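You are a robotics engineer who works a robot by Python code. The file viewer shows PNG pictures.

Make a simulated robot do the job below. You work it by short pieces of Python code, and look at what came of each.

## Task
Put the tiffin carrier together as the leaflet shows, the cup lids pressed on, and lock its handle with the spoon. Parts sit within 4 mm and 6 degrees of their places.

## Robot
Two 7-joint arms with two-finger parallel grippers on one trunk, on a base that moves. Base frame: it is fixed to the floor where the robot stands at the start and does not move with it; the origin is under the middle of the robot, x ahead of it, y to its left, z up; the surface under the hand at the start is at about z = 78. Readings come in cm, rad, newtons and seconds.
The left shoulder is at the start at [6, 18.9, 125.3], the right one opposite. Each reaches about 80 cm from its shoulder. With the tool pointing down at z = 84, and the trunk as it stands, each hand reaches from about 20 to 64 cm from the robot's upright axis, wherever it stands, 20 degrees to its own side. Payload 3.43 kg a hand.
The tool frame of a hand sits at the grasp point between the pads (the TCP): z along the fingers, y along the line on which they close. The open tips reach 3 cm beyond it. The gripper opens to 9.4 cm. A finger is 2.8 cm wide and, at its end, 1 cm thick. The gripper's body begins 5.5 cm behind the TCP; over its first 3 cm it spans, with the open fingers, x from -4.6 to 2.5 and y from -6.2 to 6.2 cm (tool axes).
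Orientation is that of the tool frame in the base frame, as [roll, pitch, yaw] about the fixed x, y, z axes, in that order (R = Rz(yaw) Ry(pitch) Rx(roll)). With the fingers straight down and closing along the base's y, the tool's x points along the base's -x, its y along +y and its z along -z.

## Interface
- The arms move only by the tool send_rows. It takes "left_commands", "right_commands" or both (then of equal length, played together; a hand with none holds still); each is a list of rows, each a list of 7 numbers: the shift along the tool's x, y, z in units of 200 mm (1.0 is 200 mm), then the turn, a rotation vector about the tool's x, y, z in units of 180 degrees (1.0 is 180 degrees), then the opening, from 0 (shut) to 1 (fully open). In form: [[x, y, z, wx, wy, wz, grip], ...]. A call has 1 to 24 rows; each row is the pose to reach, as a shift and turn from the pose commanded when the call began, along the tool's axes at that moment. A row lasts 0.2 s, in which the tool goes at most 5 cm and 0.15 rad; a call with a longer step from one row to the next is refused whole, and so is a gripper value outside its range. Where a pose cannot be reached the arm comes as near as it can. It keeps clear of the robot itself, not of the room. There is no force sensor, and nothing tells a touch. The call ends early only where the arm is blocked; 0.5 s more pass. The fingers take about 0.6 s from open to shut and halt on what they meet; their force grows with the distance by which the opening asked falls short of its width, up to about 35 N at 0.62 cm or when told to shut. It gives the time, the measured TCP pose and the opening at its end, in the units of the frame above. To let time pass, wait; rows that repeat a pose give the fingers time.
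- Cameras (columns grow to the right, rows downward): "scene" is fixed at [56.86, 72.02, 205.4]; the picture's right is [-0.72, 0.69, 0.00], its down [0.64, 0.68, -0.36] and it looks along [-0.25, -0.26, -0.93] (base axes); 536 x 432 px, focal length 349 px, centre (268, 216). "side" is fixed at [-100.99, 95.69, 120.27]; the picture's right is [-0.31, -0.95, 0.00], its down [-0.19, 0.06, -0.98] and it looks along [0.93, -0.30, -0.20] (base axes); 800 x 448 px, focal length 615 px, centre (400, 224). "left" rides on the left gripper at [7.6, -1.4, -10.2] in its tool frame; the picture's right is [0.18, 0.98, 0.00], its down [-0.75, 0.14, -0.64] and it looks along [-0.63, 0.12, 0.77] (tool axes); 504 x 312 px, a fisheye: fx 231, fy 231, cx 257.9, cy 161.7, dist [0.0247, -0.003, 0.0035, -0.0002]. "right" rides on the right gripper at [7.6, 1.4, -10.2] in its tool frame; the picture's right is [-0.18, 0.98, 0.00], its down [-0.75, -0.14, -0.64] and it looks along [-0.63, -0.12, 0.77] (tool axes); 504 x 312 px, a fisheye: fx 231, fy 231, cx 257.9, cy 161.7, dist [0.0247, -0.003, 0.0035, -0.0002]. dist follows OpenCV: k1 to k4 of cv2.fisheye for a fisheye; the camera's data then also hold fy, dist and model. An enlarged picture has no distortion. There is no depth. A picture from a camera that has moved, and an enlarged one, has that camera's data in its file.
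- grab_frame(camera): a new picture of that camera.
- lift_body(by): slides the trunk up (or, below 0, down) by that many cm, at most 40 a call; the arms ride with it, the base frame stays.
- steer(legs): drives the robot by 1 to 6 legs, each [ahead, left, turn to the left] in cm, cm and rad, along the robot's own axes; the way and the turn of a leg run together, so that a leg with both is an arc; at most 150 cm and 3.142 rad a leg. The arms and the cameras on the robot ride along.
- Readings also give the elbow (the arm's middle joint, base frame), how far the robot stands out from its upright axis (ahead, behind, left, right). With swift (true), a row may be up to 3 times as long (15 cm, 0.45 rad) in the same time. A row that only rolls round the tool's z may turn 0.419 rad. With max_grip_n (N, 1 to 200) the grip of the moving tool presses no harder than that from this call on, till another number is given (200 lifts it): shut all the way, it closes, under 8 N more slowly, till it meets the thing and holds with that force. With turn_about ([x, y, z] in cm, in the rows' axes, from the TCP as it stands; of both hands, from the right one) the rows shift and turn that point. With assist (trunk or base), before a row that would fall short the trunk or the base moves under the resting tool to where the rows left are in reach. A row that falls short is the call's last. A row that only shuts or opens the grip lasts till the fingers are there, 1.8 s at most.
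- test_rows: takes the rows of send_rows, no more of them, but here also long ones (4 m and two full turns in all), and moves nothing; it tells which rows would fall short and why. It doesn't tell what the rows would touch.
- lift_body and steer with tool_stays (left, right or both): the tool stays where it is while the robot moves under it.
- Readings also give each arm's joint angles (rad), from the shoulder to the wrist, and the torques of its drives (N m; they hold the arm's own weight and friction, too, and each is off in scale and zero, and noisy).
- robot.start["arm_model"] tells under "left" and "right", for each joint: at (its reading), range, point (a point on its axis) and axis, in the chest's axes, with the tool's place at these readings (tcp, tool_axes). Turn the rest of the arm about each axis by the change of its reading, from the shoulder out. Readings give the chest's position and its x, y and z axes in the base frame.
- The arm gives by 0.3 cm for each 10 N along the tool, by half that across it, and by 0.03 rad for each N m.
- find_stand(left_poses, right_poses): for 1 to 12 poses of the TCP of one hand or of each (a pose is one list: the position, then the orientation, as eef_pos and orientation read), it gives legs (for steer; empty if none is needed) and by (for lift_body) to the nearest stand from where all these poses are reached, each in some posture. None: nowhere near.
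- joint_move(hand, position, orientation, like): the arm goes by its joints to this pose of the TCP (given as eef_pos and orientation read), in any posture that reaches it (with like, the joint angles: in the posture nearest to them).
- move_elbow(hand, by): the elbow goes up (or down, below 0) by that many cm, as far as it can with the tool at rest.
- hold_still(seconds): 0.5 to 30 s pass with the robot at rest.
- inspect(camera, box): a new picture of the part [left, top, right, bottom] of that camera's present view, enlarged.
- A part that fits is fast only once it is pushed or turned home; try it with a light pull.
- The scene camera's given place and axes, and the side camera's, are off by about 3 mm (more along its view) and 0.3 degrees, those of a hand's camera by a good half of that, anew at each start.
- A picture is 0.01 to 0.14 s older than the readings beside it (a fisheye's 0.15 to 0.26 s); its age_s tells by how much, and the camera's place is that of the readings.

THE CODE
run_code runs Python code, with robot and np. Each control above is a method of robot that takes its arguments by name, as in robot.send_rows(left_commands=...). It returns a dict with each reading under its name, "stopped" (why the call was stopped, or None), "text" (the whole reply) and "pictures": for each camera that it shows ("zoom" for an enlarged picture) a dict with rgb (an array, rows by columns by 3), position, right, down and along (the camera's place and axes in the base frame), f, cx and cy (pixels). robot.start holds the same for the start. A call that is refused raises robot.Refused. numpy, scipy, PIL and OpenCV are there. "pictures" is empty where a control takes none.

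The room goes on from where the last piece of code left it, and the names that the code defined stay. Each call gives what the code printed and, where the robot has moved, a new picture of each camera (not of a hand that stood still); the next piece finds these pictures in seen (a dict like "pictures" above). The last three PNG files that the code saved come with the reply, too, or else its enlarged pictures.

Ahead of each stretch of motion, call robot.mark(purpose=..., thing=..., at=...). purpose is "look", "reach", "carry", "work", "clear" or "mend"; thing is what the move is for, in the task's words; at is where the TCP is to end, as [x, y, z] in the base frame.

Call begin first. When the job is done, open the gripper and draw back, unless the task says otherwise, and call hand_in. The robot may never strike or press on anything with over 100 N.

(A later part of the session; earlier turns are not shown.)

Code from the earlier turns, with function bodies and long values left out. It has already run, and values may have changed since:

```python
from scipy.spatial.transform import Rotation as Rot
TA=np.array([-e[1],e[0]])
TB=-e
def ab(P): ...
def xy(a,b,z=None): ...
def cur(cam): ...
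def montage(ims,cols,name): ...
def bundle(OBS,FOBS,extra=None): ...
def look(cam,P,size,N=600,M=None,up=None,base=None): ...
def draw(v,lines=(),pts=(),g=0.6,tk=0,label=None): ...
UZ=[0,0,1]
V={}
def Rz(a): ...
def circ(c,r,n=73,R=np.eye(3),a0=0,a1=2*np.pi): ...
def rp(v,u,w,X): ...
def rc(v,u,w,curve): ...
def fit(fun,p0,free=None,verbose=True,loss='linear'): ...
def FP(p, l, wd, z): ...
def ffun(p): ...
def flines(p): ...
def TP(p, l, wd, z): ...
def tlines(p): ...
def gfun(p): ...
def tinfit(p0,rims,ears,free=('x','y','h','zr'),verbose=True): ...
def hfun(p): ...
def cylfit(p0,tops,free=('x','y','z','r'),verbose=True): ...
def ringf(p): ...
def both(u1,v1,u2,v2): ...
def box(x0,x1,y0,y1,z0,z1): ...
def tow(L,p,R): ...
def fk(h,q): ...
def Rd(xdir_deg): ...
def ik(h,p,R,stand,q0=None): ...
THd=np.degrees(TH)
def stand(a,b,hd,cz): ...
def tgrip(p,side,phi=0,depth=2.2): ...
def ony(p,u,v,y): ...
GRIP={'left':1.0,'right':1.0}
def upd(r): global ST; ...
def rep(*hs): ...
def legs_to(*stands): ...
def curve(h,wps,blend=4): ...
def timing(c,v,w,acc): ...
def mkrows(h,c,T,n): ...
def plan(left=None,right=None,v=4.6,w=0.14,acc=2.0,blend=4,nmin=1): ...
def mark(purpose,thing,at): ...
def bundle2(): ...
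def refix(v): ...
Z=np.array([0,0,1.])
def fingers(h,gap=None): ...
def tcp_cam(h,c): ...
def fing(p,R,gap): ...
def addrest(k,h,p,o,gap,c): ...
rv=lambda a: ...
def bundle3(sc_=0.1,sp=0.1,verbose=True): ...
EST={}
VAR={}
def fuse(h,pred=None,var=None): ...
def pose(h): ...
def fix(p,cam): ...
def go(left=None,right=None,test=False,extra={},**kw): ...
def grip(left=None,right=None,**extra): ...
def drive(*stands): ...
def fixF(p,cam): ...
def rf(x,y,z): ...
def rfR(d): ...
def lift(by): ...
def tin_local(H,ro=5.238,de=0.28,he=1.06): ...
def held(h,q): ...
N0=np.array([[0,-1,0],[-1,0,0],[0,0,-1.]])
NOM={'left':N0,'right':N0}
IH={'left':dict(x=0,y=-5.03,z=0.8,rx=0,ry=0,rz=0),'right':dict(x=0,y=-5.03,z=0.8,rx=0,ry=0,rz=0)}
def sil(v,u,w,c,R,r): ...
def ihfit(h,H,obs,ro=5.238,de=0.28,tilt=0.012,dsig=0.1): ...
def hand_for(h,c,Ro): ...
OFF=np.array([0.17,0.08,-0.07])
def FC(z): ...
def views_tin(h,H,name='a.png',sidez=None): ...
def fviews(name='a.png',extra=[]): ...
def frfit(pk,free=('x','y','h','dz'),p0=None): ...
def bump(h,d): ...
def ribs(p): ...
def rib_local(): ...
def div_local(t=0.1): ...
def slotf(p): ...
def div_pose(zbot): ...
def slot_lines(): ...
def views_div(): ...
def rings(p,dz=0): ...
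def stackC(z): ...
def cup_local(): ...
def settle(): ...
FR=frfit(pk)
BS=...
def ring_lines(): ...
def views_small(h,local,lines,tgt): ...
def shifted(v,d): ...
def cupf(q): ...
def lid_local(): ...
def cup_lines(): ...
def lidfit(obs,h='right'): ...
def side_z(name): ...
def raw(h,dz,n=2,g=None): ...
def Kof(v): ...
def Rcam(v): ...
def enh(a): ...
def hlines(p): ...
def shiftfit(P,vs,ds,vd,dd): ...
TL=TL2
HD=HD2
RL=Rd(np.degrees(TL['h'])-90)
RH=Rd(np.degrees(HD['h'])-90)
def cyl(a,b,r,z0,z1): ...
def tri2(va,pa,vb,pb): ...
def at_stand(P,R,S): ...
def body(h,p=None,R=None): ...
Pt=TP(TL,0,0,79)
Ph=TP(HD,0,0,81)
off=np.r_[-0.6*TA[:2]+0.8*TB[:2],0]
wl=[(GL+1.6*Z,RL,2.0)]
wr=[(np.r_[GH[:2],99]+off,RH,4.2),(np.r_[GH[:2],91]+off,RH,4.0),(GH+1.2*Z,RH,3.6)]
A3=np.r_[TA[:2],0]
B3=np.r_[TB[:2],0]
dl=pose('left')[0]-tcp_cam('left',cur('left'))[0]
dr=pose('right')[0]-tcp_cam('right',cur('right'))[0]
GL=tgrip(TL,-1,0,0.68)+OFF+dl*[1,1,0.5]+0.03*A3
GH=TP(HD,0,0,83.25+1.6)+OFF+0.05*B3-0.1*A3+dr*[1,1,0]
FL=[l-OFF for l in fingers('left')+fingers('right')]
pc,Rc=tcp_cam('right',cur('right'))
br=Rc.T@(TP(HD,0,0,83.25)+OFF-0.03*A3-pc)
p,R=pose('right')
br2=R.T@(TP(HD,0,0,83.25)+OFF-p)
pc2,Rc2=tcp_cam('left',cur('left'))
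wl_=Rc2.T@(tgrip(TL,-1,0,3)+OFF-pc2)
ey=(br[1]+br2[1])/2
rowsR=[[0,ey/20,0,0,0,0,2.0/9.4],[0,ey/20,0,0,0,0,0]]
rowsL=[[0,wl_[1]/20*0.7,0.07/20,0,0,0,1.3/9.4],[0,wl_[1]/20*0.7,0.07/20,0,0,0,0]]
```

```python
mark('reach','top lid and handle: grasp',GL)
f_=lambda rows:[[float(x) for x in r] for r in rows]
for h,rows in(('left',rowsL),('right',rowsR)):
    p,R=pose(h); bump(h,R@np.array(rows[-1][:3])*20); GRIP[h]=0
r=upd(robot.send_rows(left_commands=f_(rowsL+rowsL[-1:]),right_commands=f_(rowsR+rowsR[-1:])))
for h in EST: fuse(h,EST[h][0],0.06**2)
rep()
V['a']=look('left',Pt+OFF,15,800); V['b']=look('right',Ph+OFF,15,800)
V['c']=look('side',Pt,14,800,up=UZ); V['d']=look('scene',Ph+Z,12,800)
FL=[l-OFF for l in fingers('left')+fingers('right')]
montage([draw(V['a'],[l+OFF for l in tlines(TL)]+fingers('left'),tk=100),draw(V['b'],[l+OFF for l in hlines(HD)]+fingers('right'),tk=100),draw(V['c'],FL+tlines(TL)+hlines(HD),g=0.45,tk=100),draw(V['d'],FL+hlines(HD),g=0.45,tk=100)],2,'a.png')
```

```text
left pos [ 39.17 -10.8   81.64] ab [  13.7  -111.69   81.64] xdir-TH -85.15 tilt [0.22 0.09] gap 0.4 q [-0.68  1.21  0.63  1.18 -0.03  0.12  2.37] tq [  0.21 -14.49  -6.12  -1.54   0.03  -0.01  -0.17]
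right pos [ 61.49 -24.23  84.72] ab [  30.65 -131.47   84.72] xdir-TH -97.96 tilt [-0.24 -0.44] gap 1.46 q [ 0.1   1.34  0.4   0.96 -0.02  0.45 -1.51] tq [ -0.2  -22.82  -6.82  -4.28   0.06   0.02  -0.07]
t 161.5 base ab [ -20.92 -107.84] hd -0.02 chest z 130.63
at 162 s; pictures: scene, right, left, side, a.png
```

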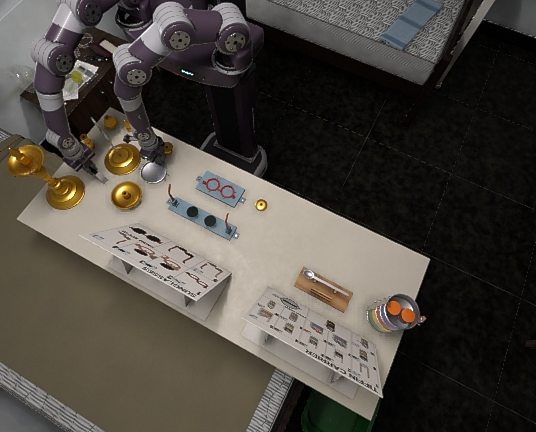

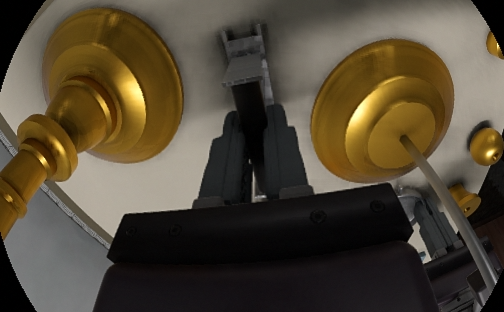

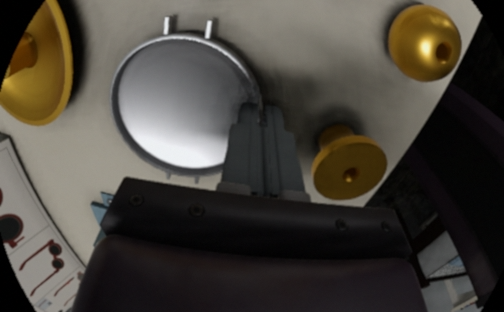

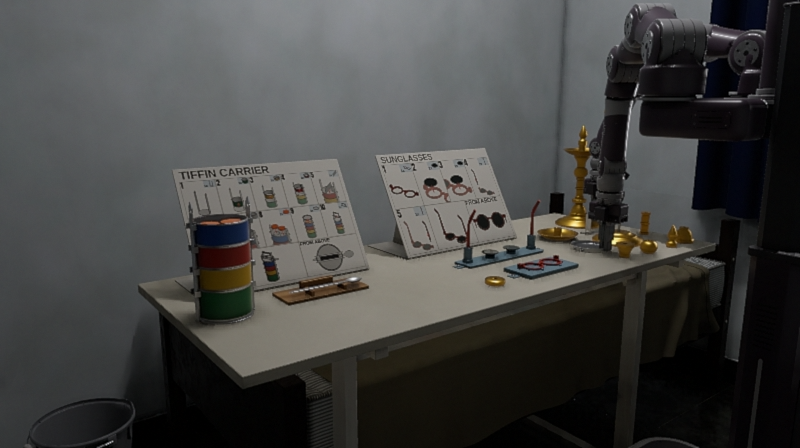

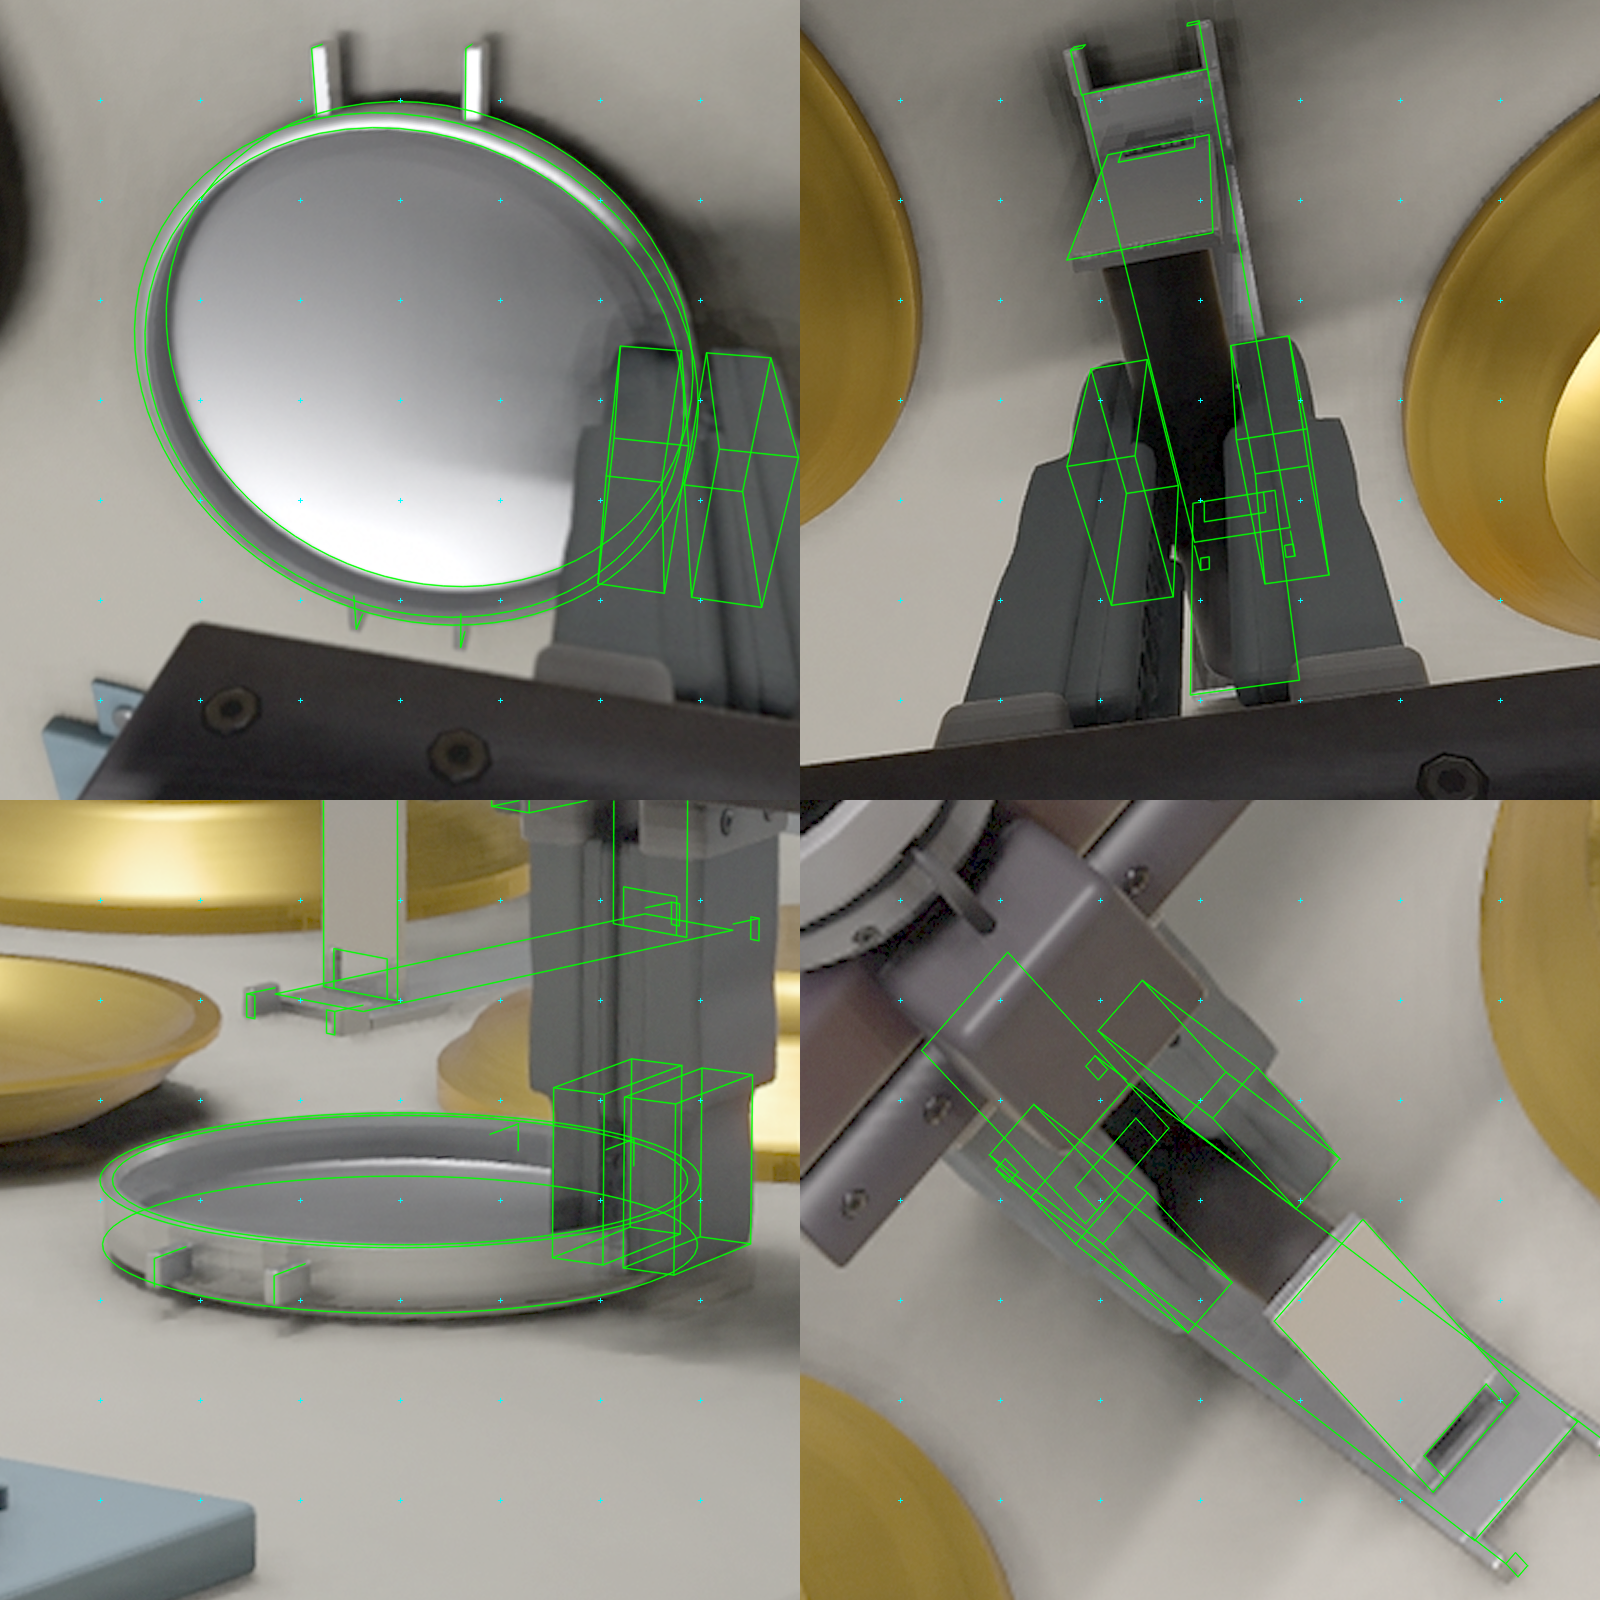

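```python
def setih(h,c,Ro,N):
    p,R=pose(h); NOM[h]=N; t=R.T@(c-p); w=Rot.from_matrix(R.T@Ro@N.T).as_rotvec()
    IH[h]=dict(x=t[0],y=t[1],z=t[2],rx=w[0],ry=w[1],rz=w[2]); print(h,t,np.degrees(w))
print(N0)
setih('left',TP(TL,0,0,TL['zr'])+OFF,Rz(TL['h']),N0)
setih('right',TP(HD,0,0,HD['zb'])+OFF-0.04*A3,Rz(HD['h']),N0)
HL=dict(HD,x=0,y=0,h=0,**{k:HD[k]-HD['zb'] for k in('zt','zp','zw','ze','zb')})
def handle_local(): return hlines(HL)
def top_local(): return tin_local(1.38,5.245,0.34,0.5)
SF=stand(-21,-12,0,130.6)
RF=Rz(FR['h'])
Pl,Rl=hand_for('left',FP(FR,0,0,104.6)+OFF,RF); pl,Rl_=at_stand(Pl,Rl,SF)
p,R=pose('left'); pr,Rr=pose('right')
wl=[(p+9*Z,R,0),(pl,Rl_,0)]
wr=[(np.r_[pr[:2],91]+off,Rr,0),(np.r_[pr[:2],99]+off,Rr,0),(np.r_[pr[:2],110.3]+off+2*B3-1*A3,Rd(THd-93),0)]
print(ab(pl)); rows=go(left=wl,right=wr,test=True,v=3.6,acc=1.0,blend={'left':6,'right':3})
```

```text
[[ 0. -1.  0.]
 [-1.  0.  0.]
 [ 0.  0. -1.]]
left [ 0.01 -5.08  2.34] [-0.24  0.    0.24]
right [-0.06 -0.05  6.74] [ 0.32 -0.39 -0.3 ]
[  22.77 -103.86  106.85]
rows 12
every row is in reach
at 162 s; pictures: scene, side
```

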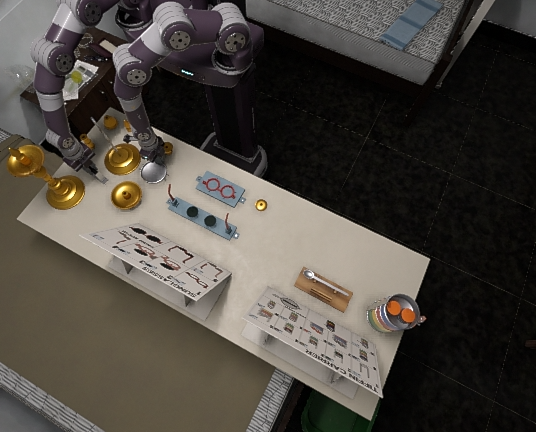

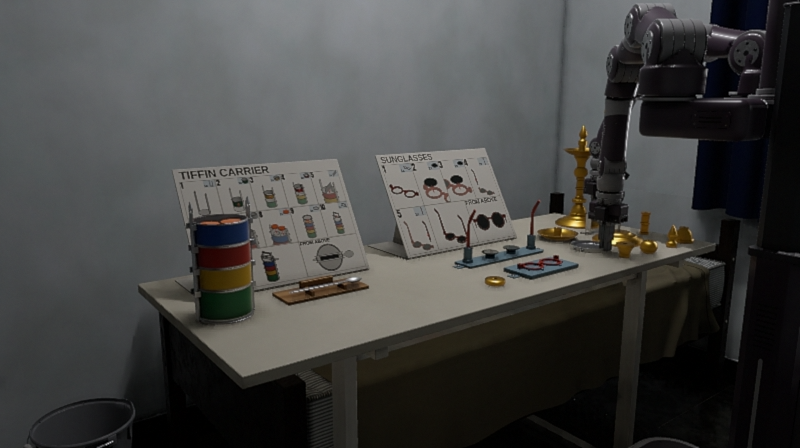

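```python
mark('carry','top lid and handle',pl)
r=go(left=wl,right=wr,v=3.6,acc=1.0,blend={'left':6,'right':3}); rep()
cl,Rl=held('left',IH['left']); cr,Rr=held('right',IH['right'])
V['a']=look('left',cl,15,700); V['b']=look('right',cr+3*Z,15,700); V['c']=look('side',cl-OFF,15,700,up=UZ); V['d']=look('scene',cl-OFF,16,700)
montage([draw(V['a'],tow(top_local(),cl,Rl),tk=100),draw(V['b'],tow(handle_local(),cr,Rr),tk=100),draw(V['c'],tow(top_local(),cl-OFF,Rl)+tow(handle_local(),cr-OFF,Rr),g=0.45,tk=100),draw(V['d'],tow(top_local(),cl-OFF,Rl),g=0.45,tk=100)],2,'a.png')
```

```text
left rows 12 est-aim [-0.    0.08 -0.07] read-aim [ 0.05  0.09 -0.09] rot [-0.29 -0.04  0.28]
right rows 12 est-aim [-0.07 -0.11  0.04] read-aim [-0.16 -0.21  0.05] rot [ 0.39 -0.33  0.18]
left pos [ 45.32  -0.43 106.78] ab [  22.8  -103.78  106.78] xdir-TH -89.37 tilt [ 0.26 -0.22] gap 0.39 q [-0.37  0.53  0.53  1.58  0.01  0.5   1.95] tq [  0.06 -13.51  -8.6   -3.26  -0.03  -0.15  -0.1 ]
right pos [ 59.01 -22.19 110.34] ab [  28.95 -128.75  110.34] xdir-TH -92.82 tilt [0.33 0.39] gap 1.46 q [ 0.04  0.56  0.43  1.49  0.01  0.66 -1.57] tq [  0.01 -19.74  -7.52  -5.35  -0.02   0.07  -0.04]
t 164.5 base ab [ -20.92 -107.84] hd -0.02 chest z 130.63
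at 164 s; pictures: scene, right, left, side, a.png
```

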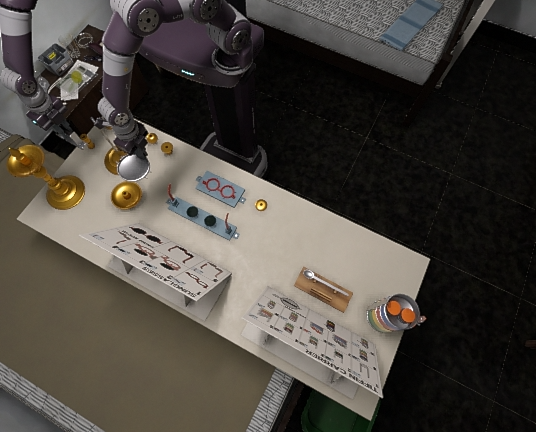

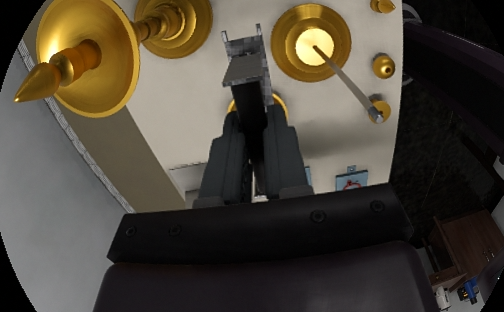

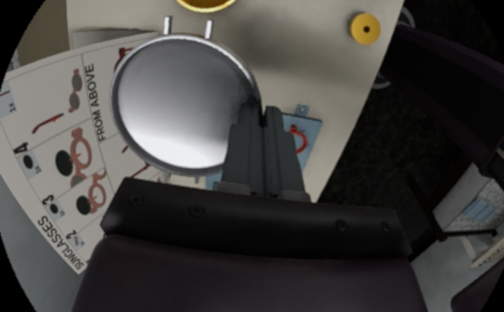

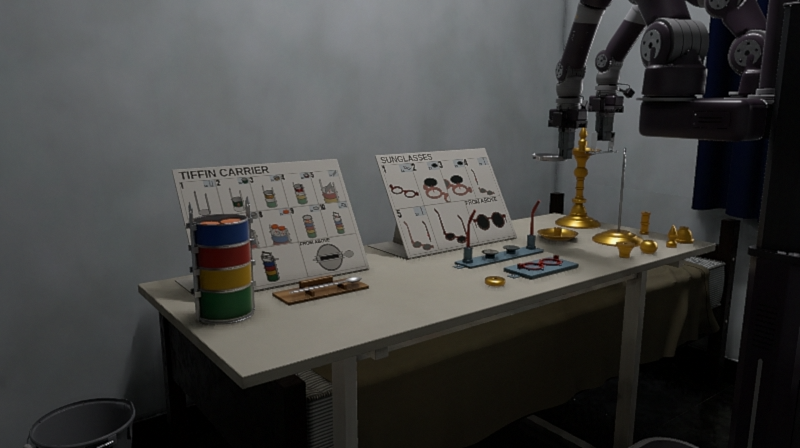

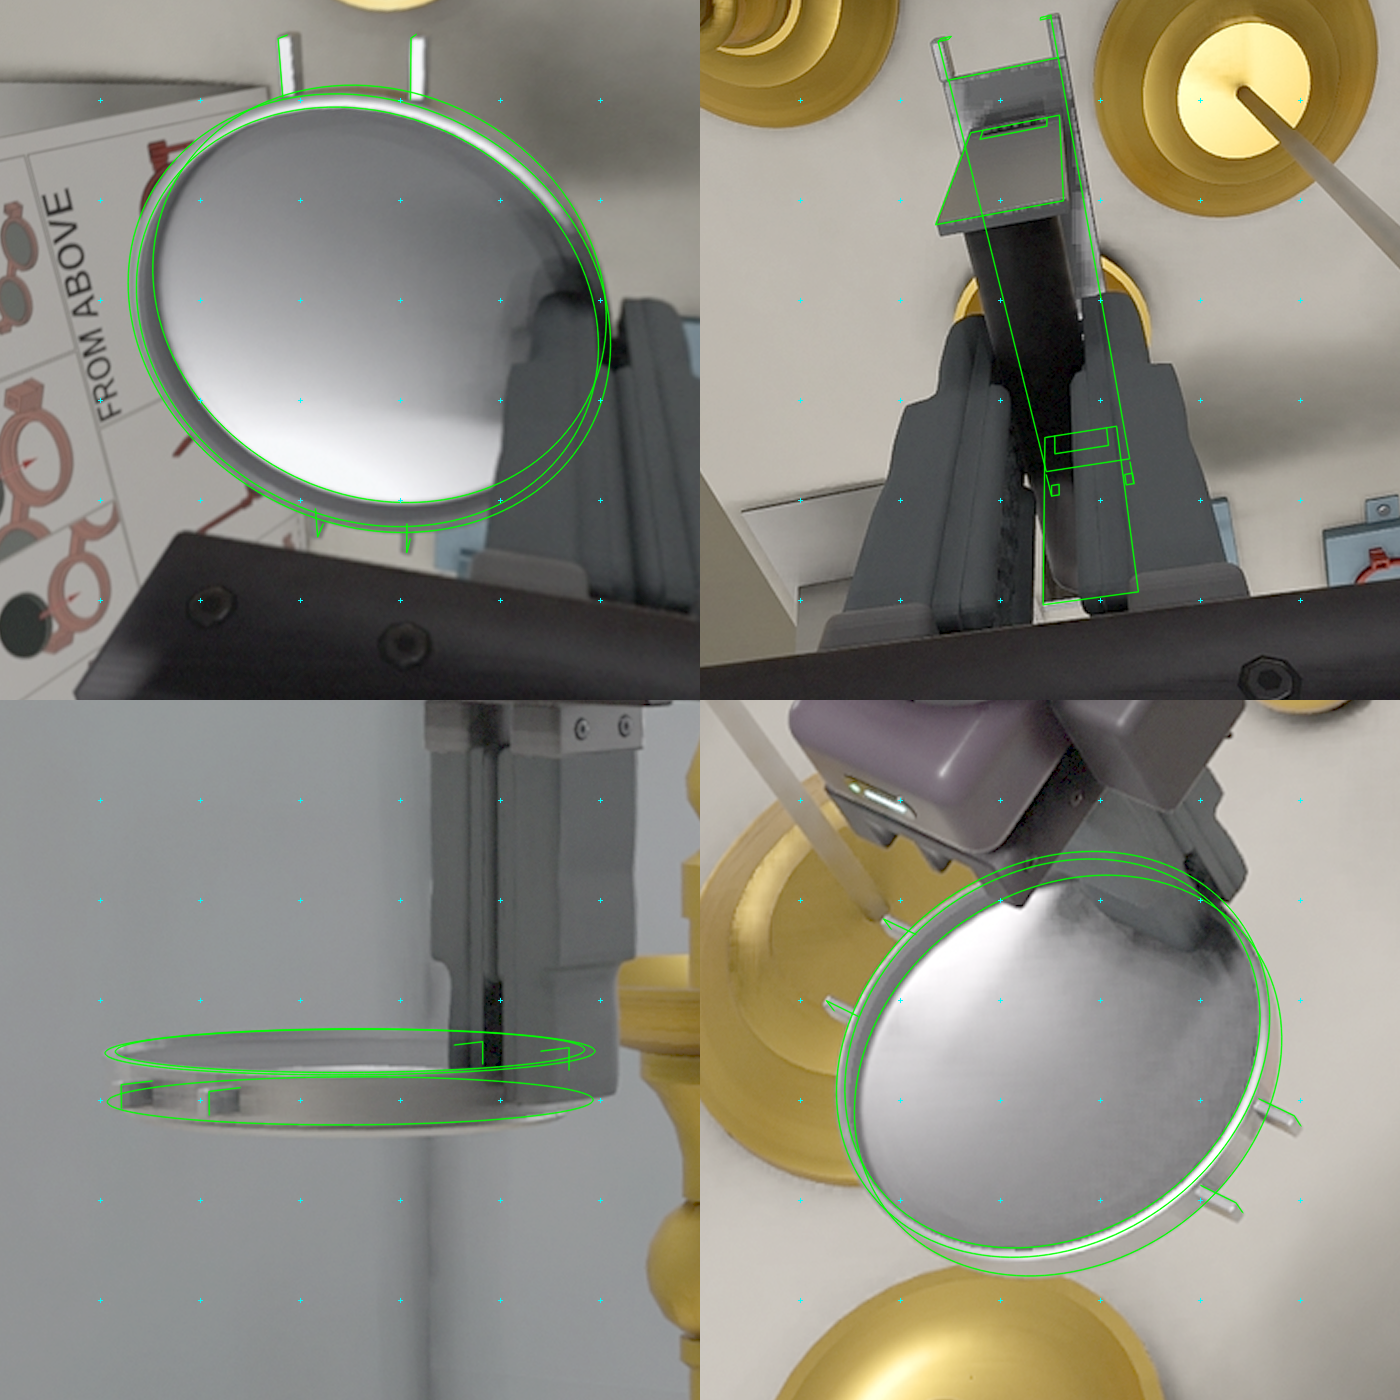

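```python
Ps=xy(26.8,-30.6,80.1)
V['sp_s']=look('scene',Ps,20,1600,M=500,up=A3*-1); V['sp_d']=look('side',Ps,17,1600,M=500,up=UZ)
Pb=xy(26.8,-37,80.1)
V['sb_s']=look('scene',Pb,8,800,M=600,up=A3*-1); V['sb_d']=look('side',Pb,7,800,M=600,up=UZ)
Pp=xy(26.9,-23.5,80.1)
V['st_s']=look('scene',Pp,8,800,M=600,up=A3*-1); V['st_d']=look('side',Pp,7,800,M=600,up=UZ)
montage([draw(V['sp_s'],tk=100),draw(V['sp_d'],tk=100)],1,'a.png')
montage([draw(V[k],tk=100) for k in('sb_s','sb_d','st_s','st_d')],2,'b.png')
V['f_d']=look('side',FP(FR,0,0,98.5),13,1400,M=900,up=UZ)
montage([draw(V['f_d'],flines(FR)+[circ(TP(BS,0,0,BS['zr']-0.03),5.238)],tk=100,g=0.45)],1,'c.png')
```

```text
at 164 s; pictures: a.png, b.png, c.png
```

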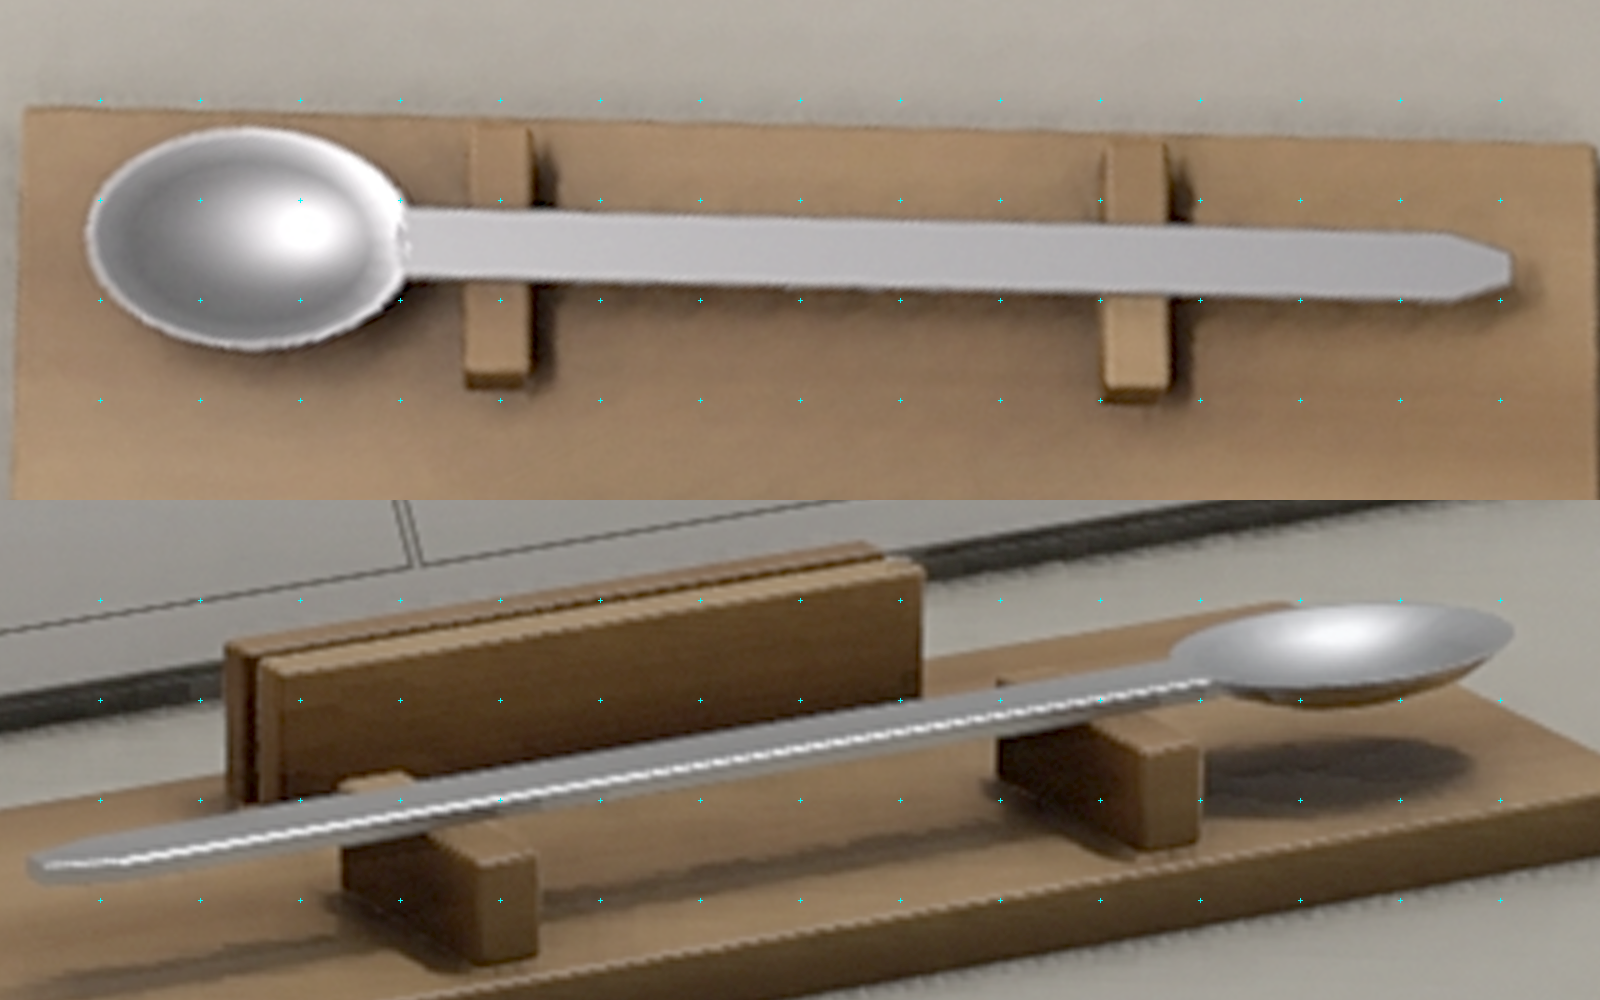

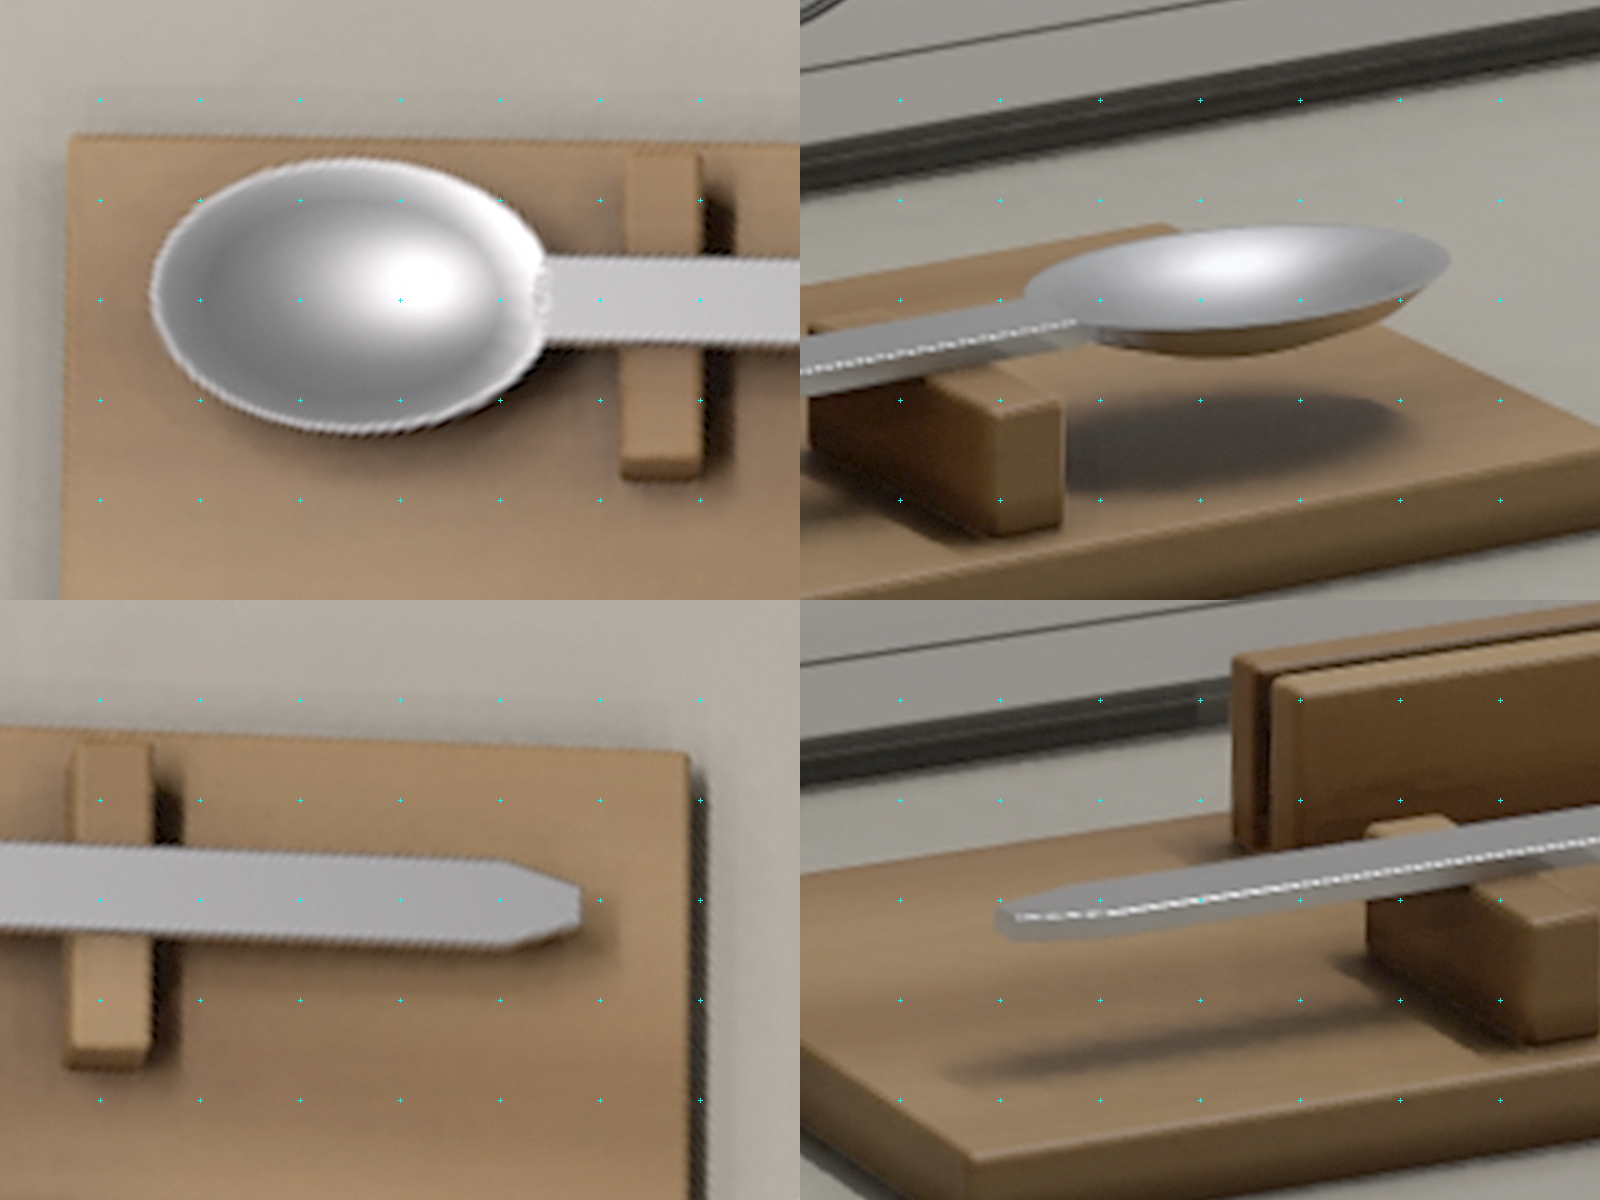

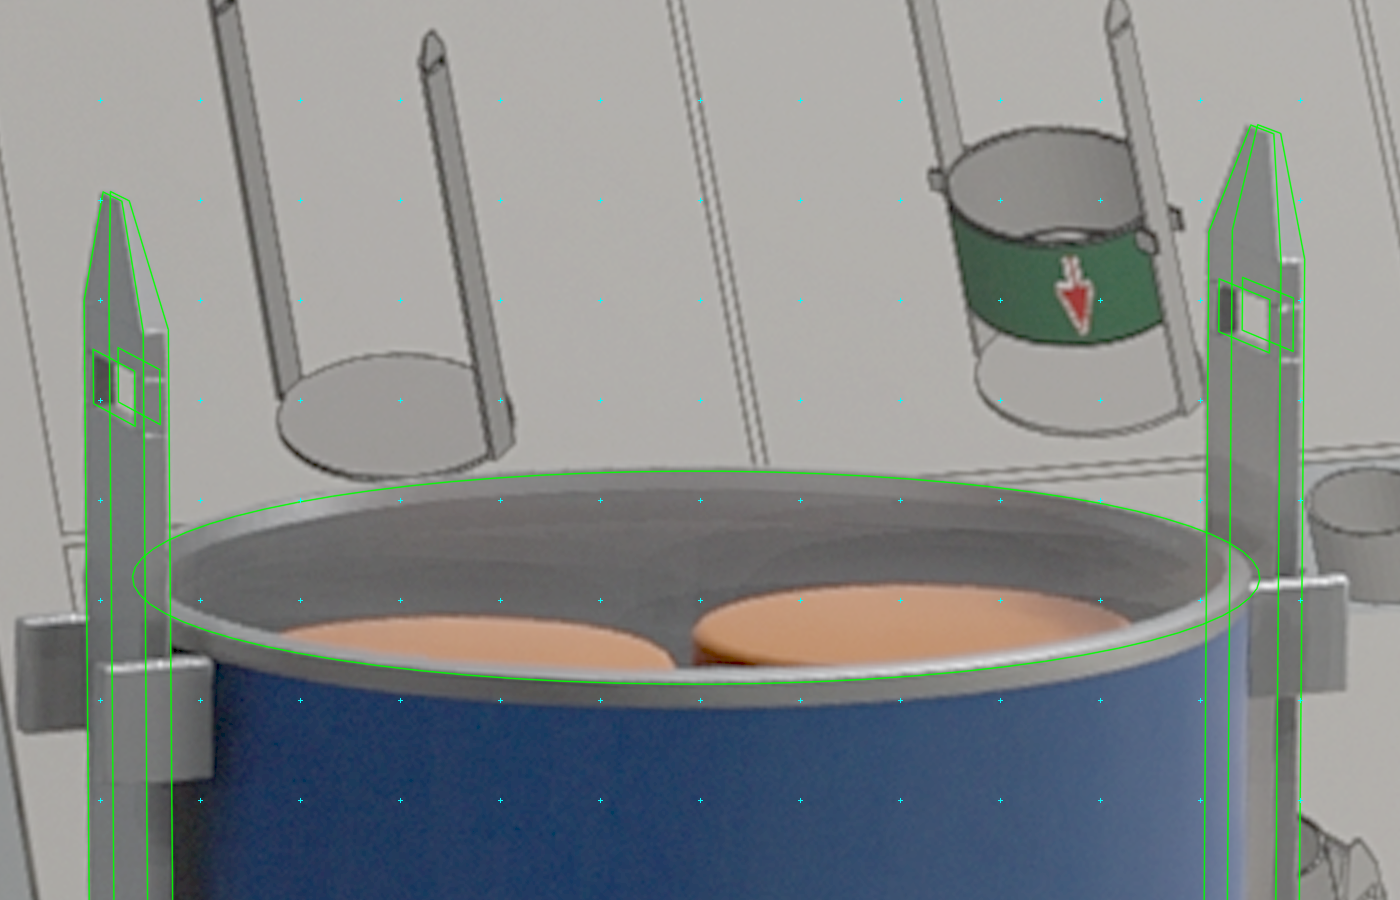

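```python
mark('carry','top lid and handle',Pl)
r=drive(SF); rep()
cl,Rl=held('left',IH['left']); print('lid - frame',cl-OFF-FP(FR,0,0,0),np.degrees(Rot.from_matrix(Rl@RF.T).as_rotvec()))
views_tin('left',1.38)
```

```text
left pos [ 13.92  92.48 106.79] ab [ 22.25  -5.71 106.79] xdir-TH -88.94 tilt [ 0.29 -0.14] gap 0.39 q [-0.37  0.53  0.53  1.58  0.01  0.51  1.95] tq [  0.27 -13.52  -8.77  -3.39  -0.04  -0.04  -0.11]
right pos [ 27.71  70.8  110.32] ab [ 28.51 -30.63 110.32] xdir-TH -92.49 tilt [0.32 0.39] gap 1.46 q [ 0.04  0.56  0.43  1.49  0.01  0.66 -1.57] tq [ -0.1  -19.65  -7.54  -5.4    0.05   0.09  -0.1 ]
t 169.7 base ab [-21.03 -10.28] hd 0.55 chest z 130.67
lid - frame [ -1.16   2.09 104.54] [-0.22 -0.07  0.69]
at 170 s; pictures: scene, right, left, side, a.png, b.png
```

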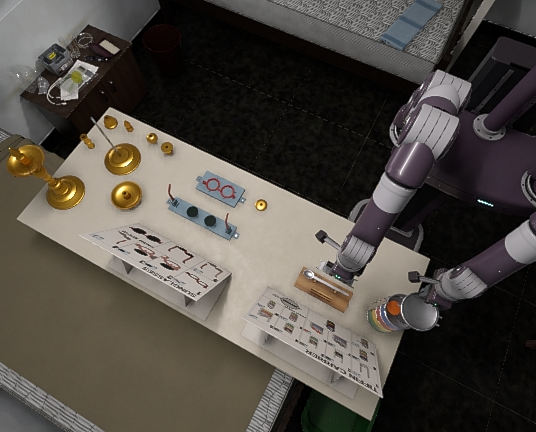

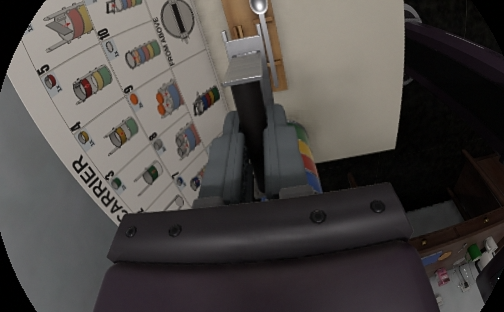

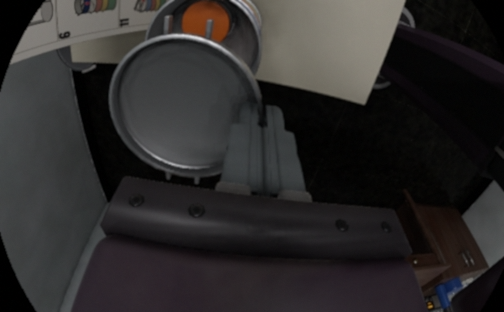

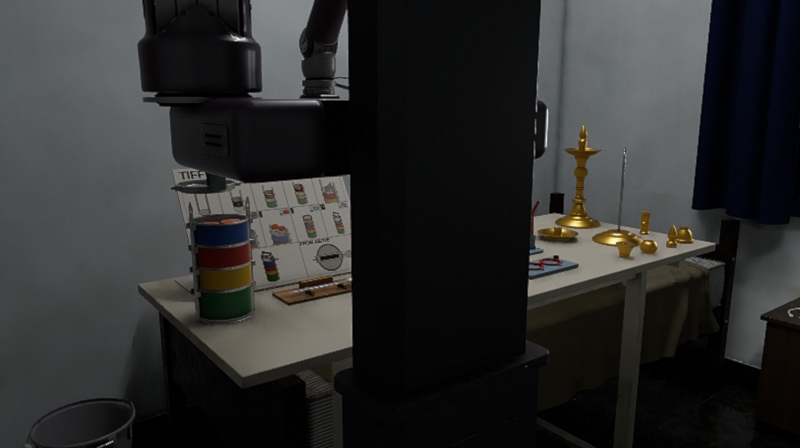

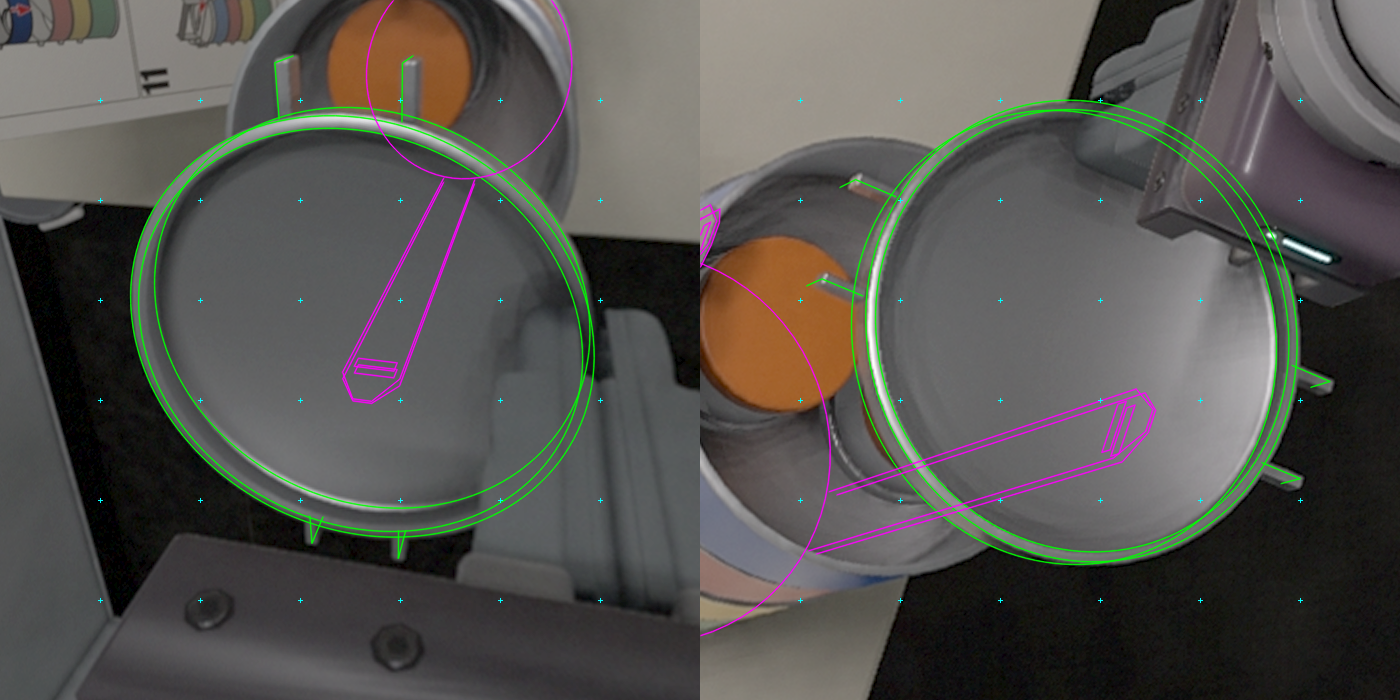

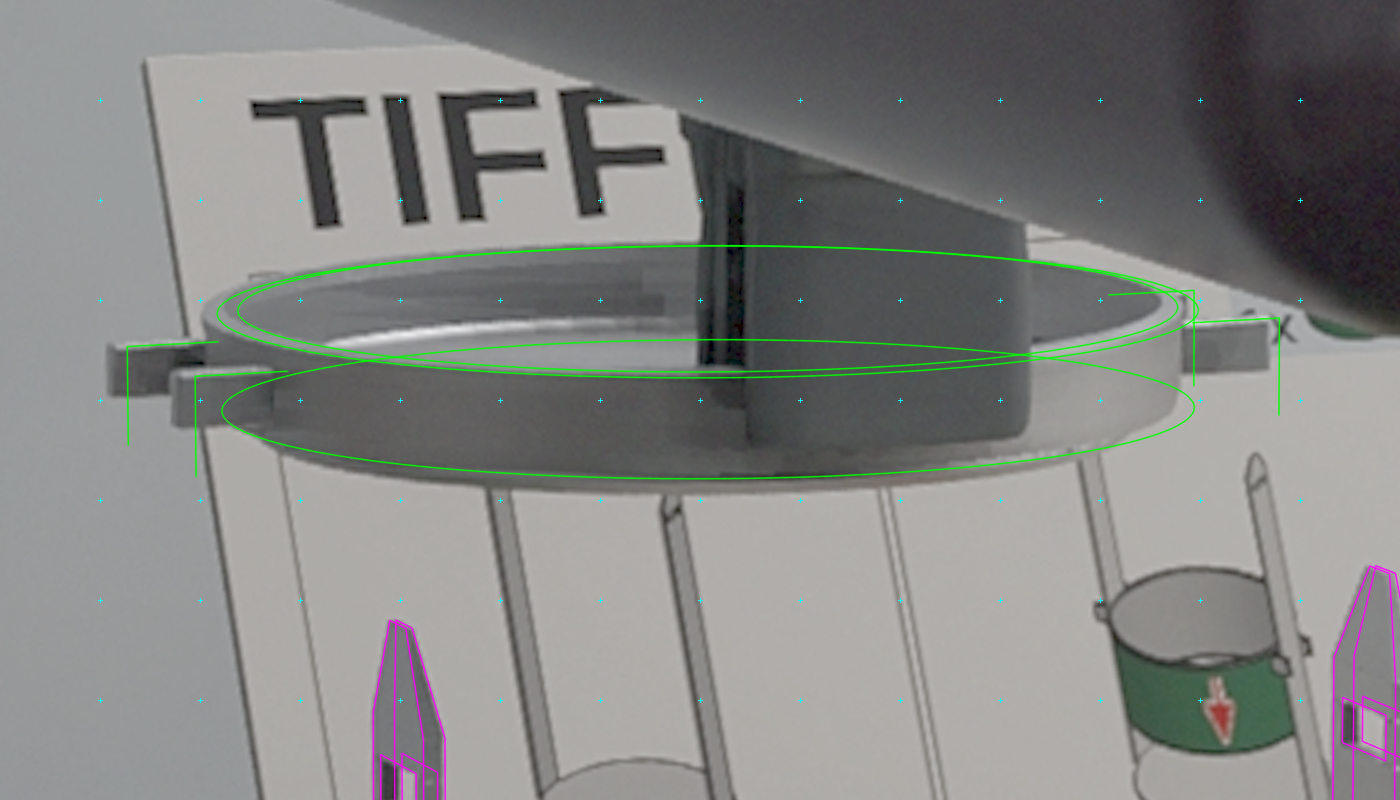

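```python
bump('left',[0.0,0.15,0.0])
P1,R1_=hand_for('left',FP(FR,0,0,102.55)+OFF,RF)
p,R=pose('left')
mark('carry','top lid',P1)
r=go(left=[(np.r_[P1[:2],P1[2]+1.2],R1_,0),(P1,R1_,0)],v=1.2,acc=0.8,blend=1.0); settle(); fuse('left',EST['left'][0],VAR['left']); rep('left')
cl,Rl=held('left',IH['left']); print('lid - frame',cl-OFF-FP(FR,0,0,0),np.degrees(Rot.from_matrix(Rl@RF.T).as_rotvec()))
views_tin('left',1.38)
```

```text
left rows 5 est-aim [-0.04  0.01  0.05] read-aim [-0.03 -0.02  0.05] rot [-0.33  0.07  0.26]
left pos [ 15.    90.46 104.87] ab [ 22.64  -7.98 104.87] xdir-TH -89.38 tilt [ 0.15 -0.26] gap 0.39 q [-0.43  0.61  0.52  1.51  0.01  0.5   1.99] tq [  0.26 -14.41  -8.89  -3.28   0.    -0.08  -0.15]
t 171.7 base ab [-21.03 -10.29] hd 0.55 chest z 130.65
lid - frame [ -0.07   0.02 102.61] [-0.33  0.08  0.25]
at 172 s; pictures: scene, left, side, a.png, b.png
```

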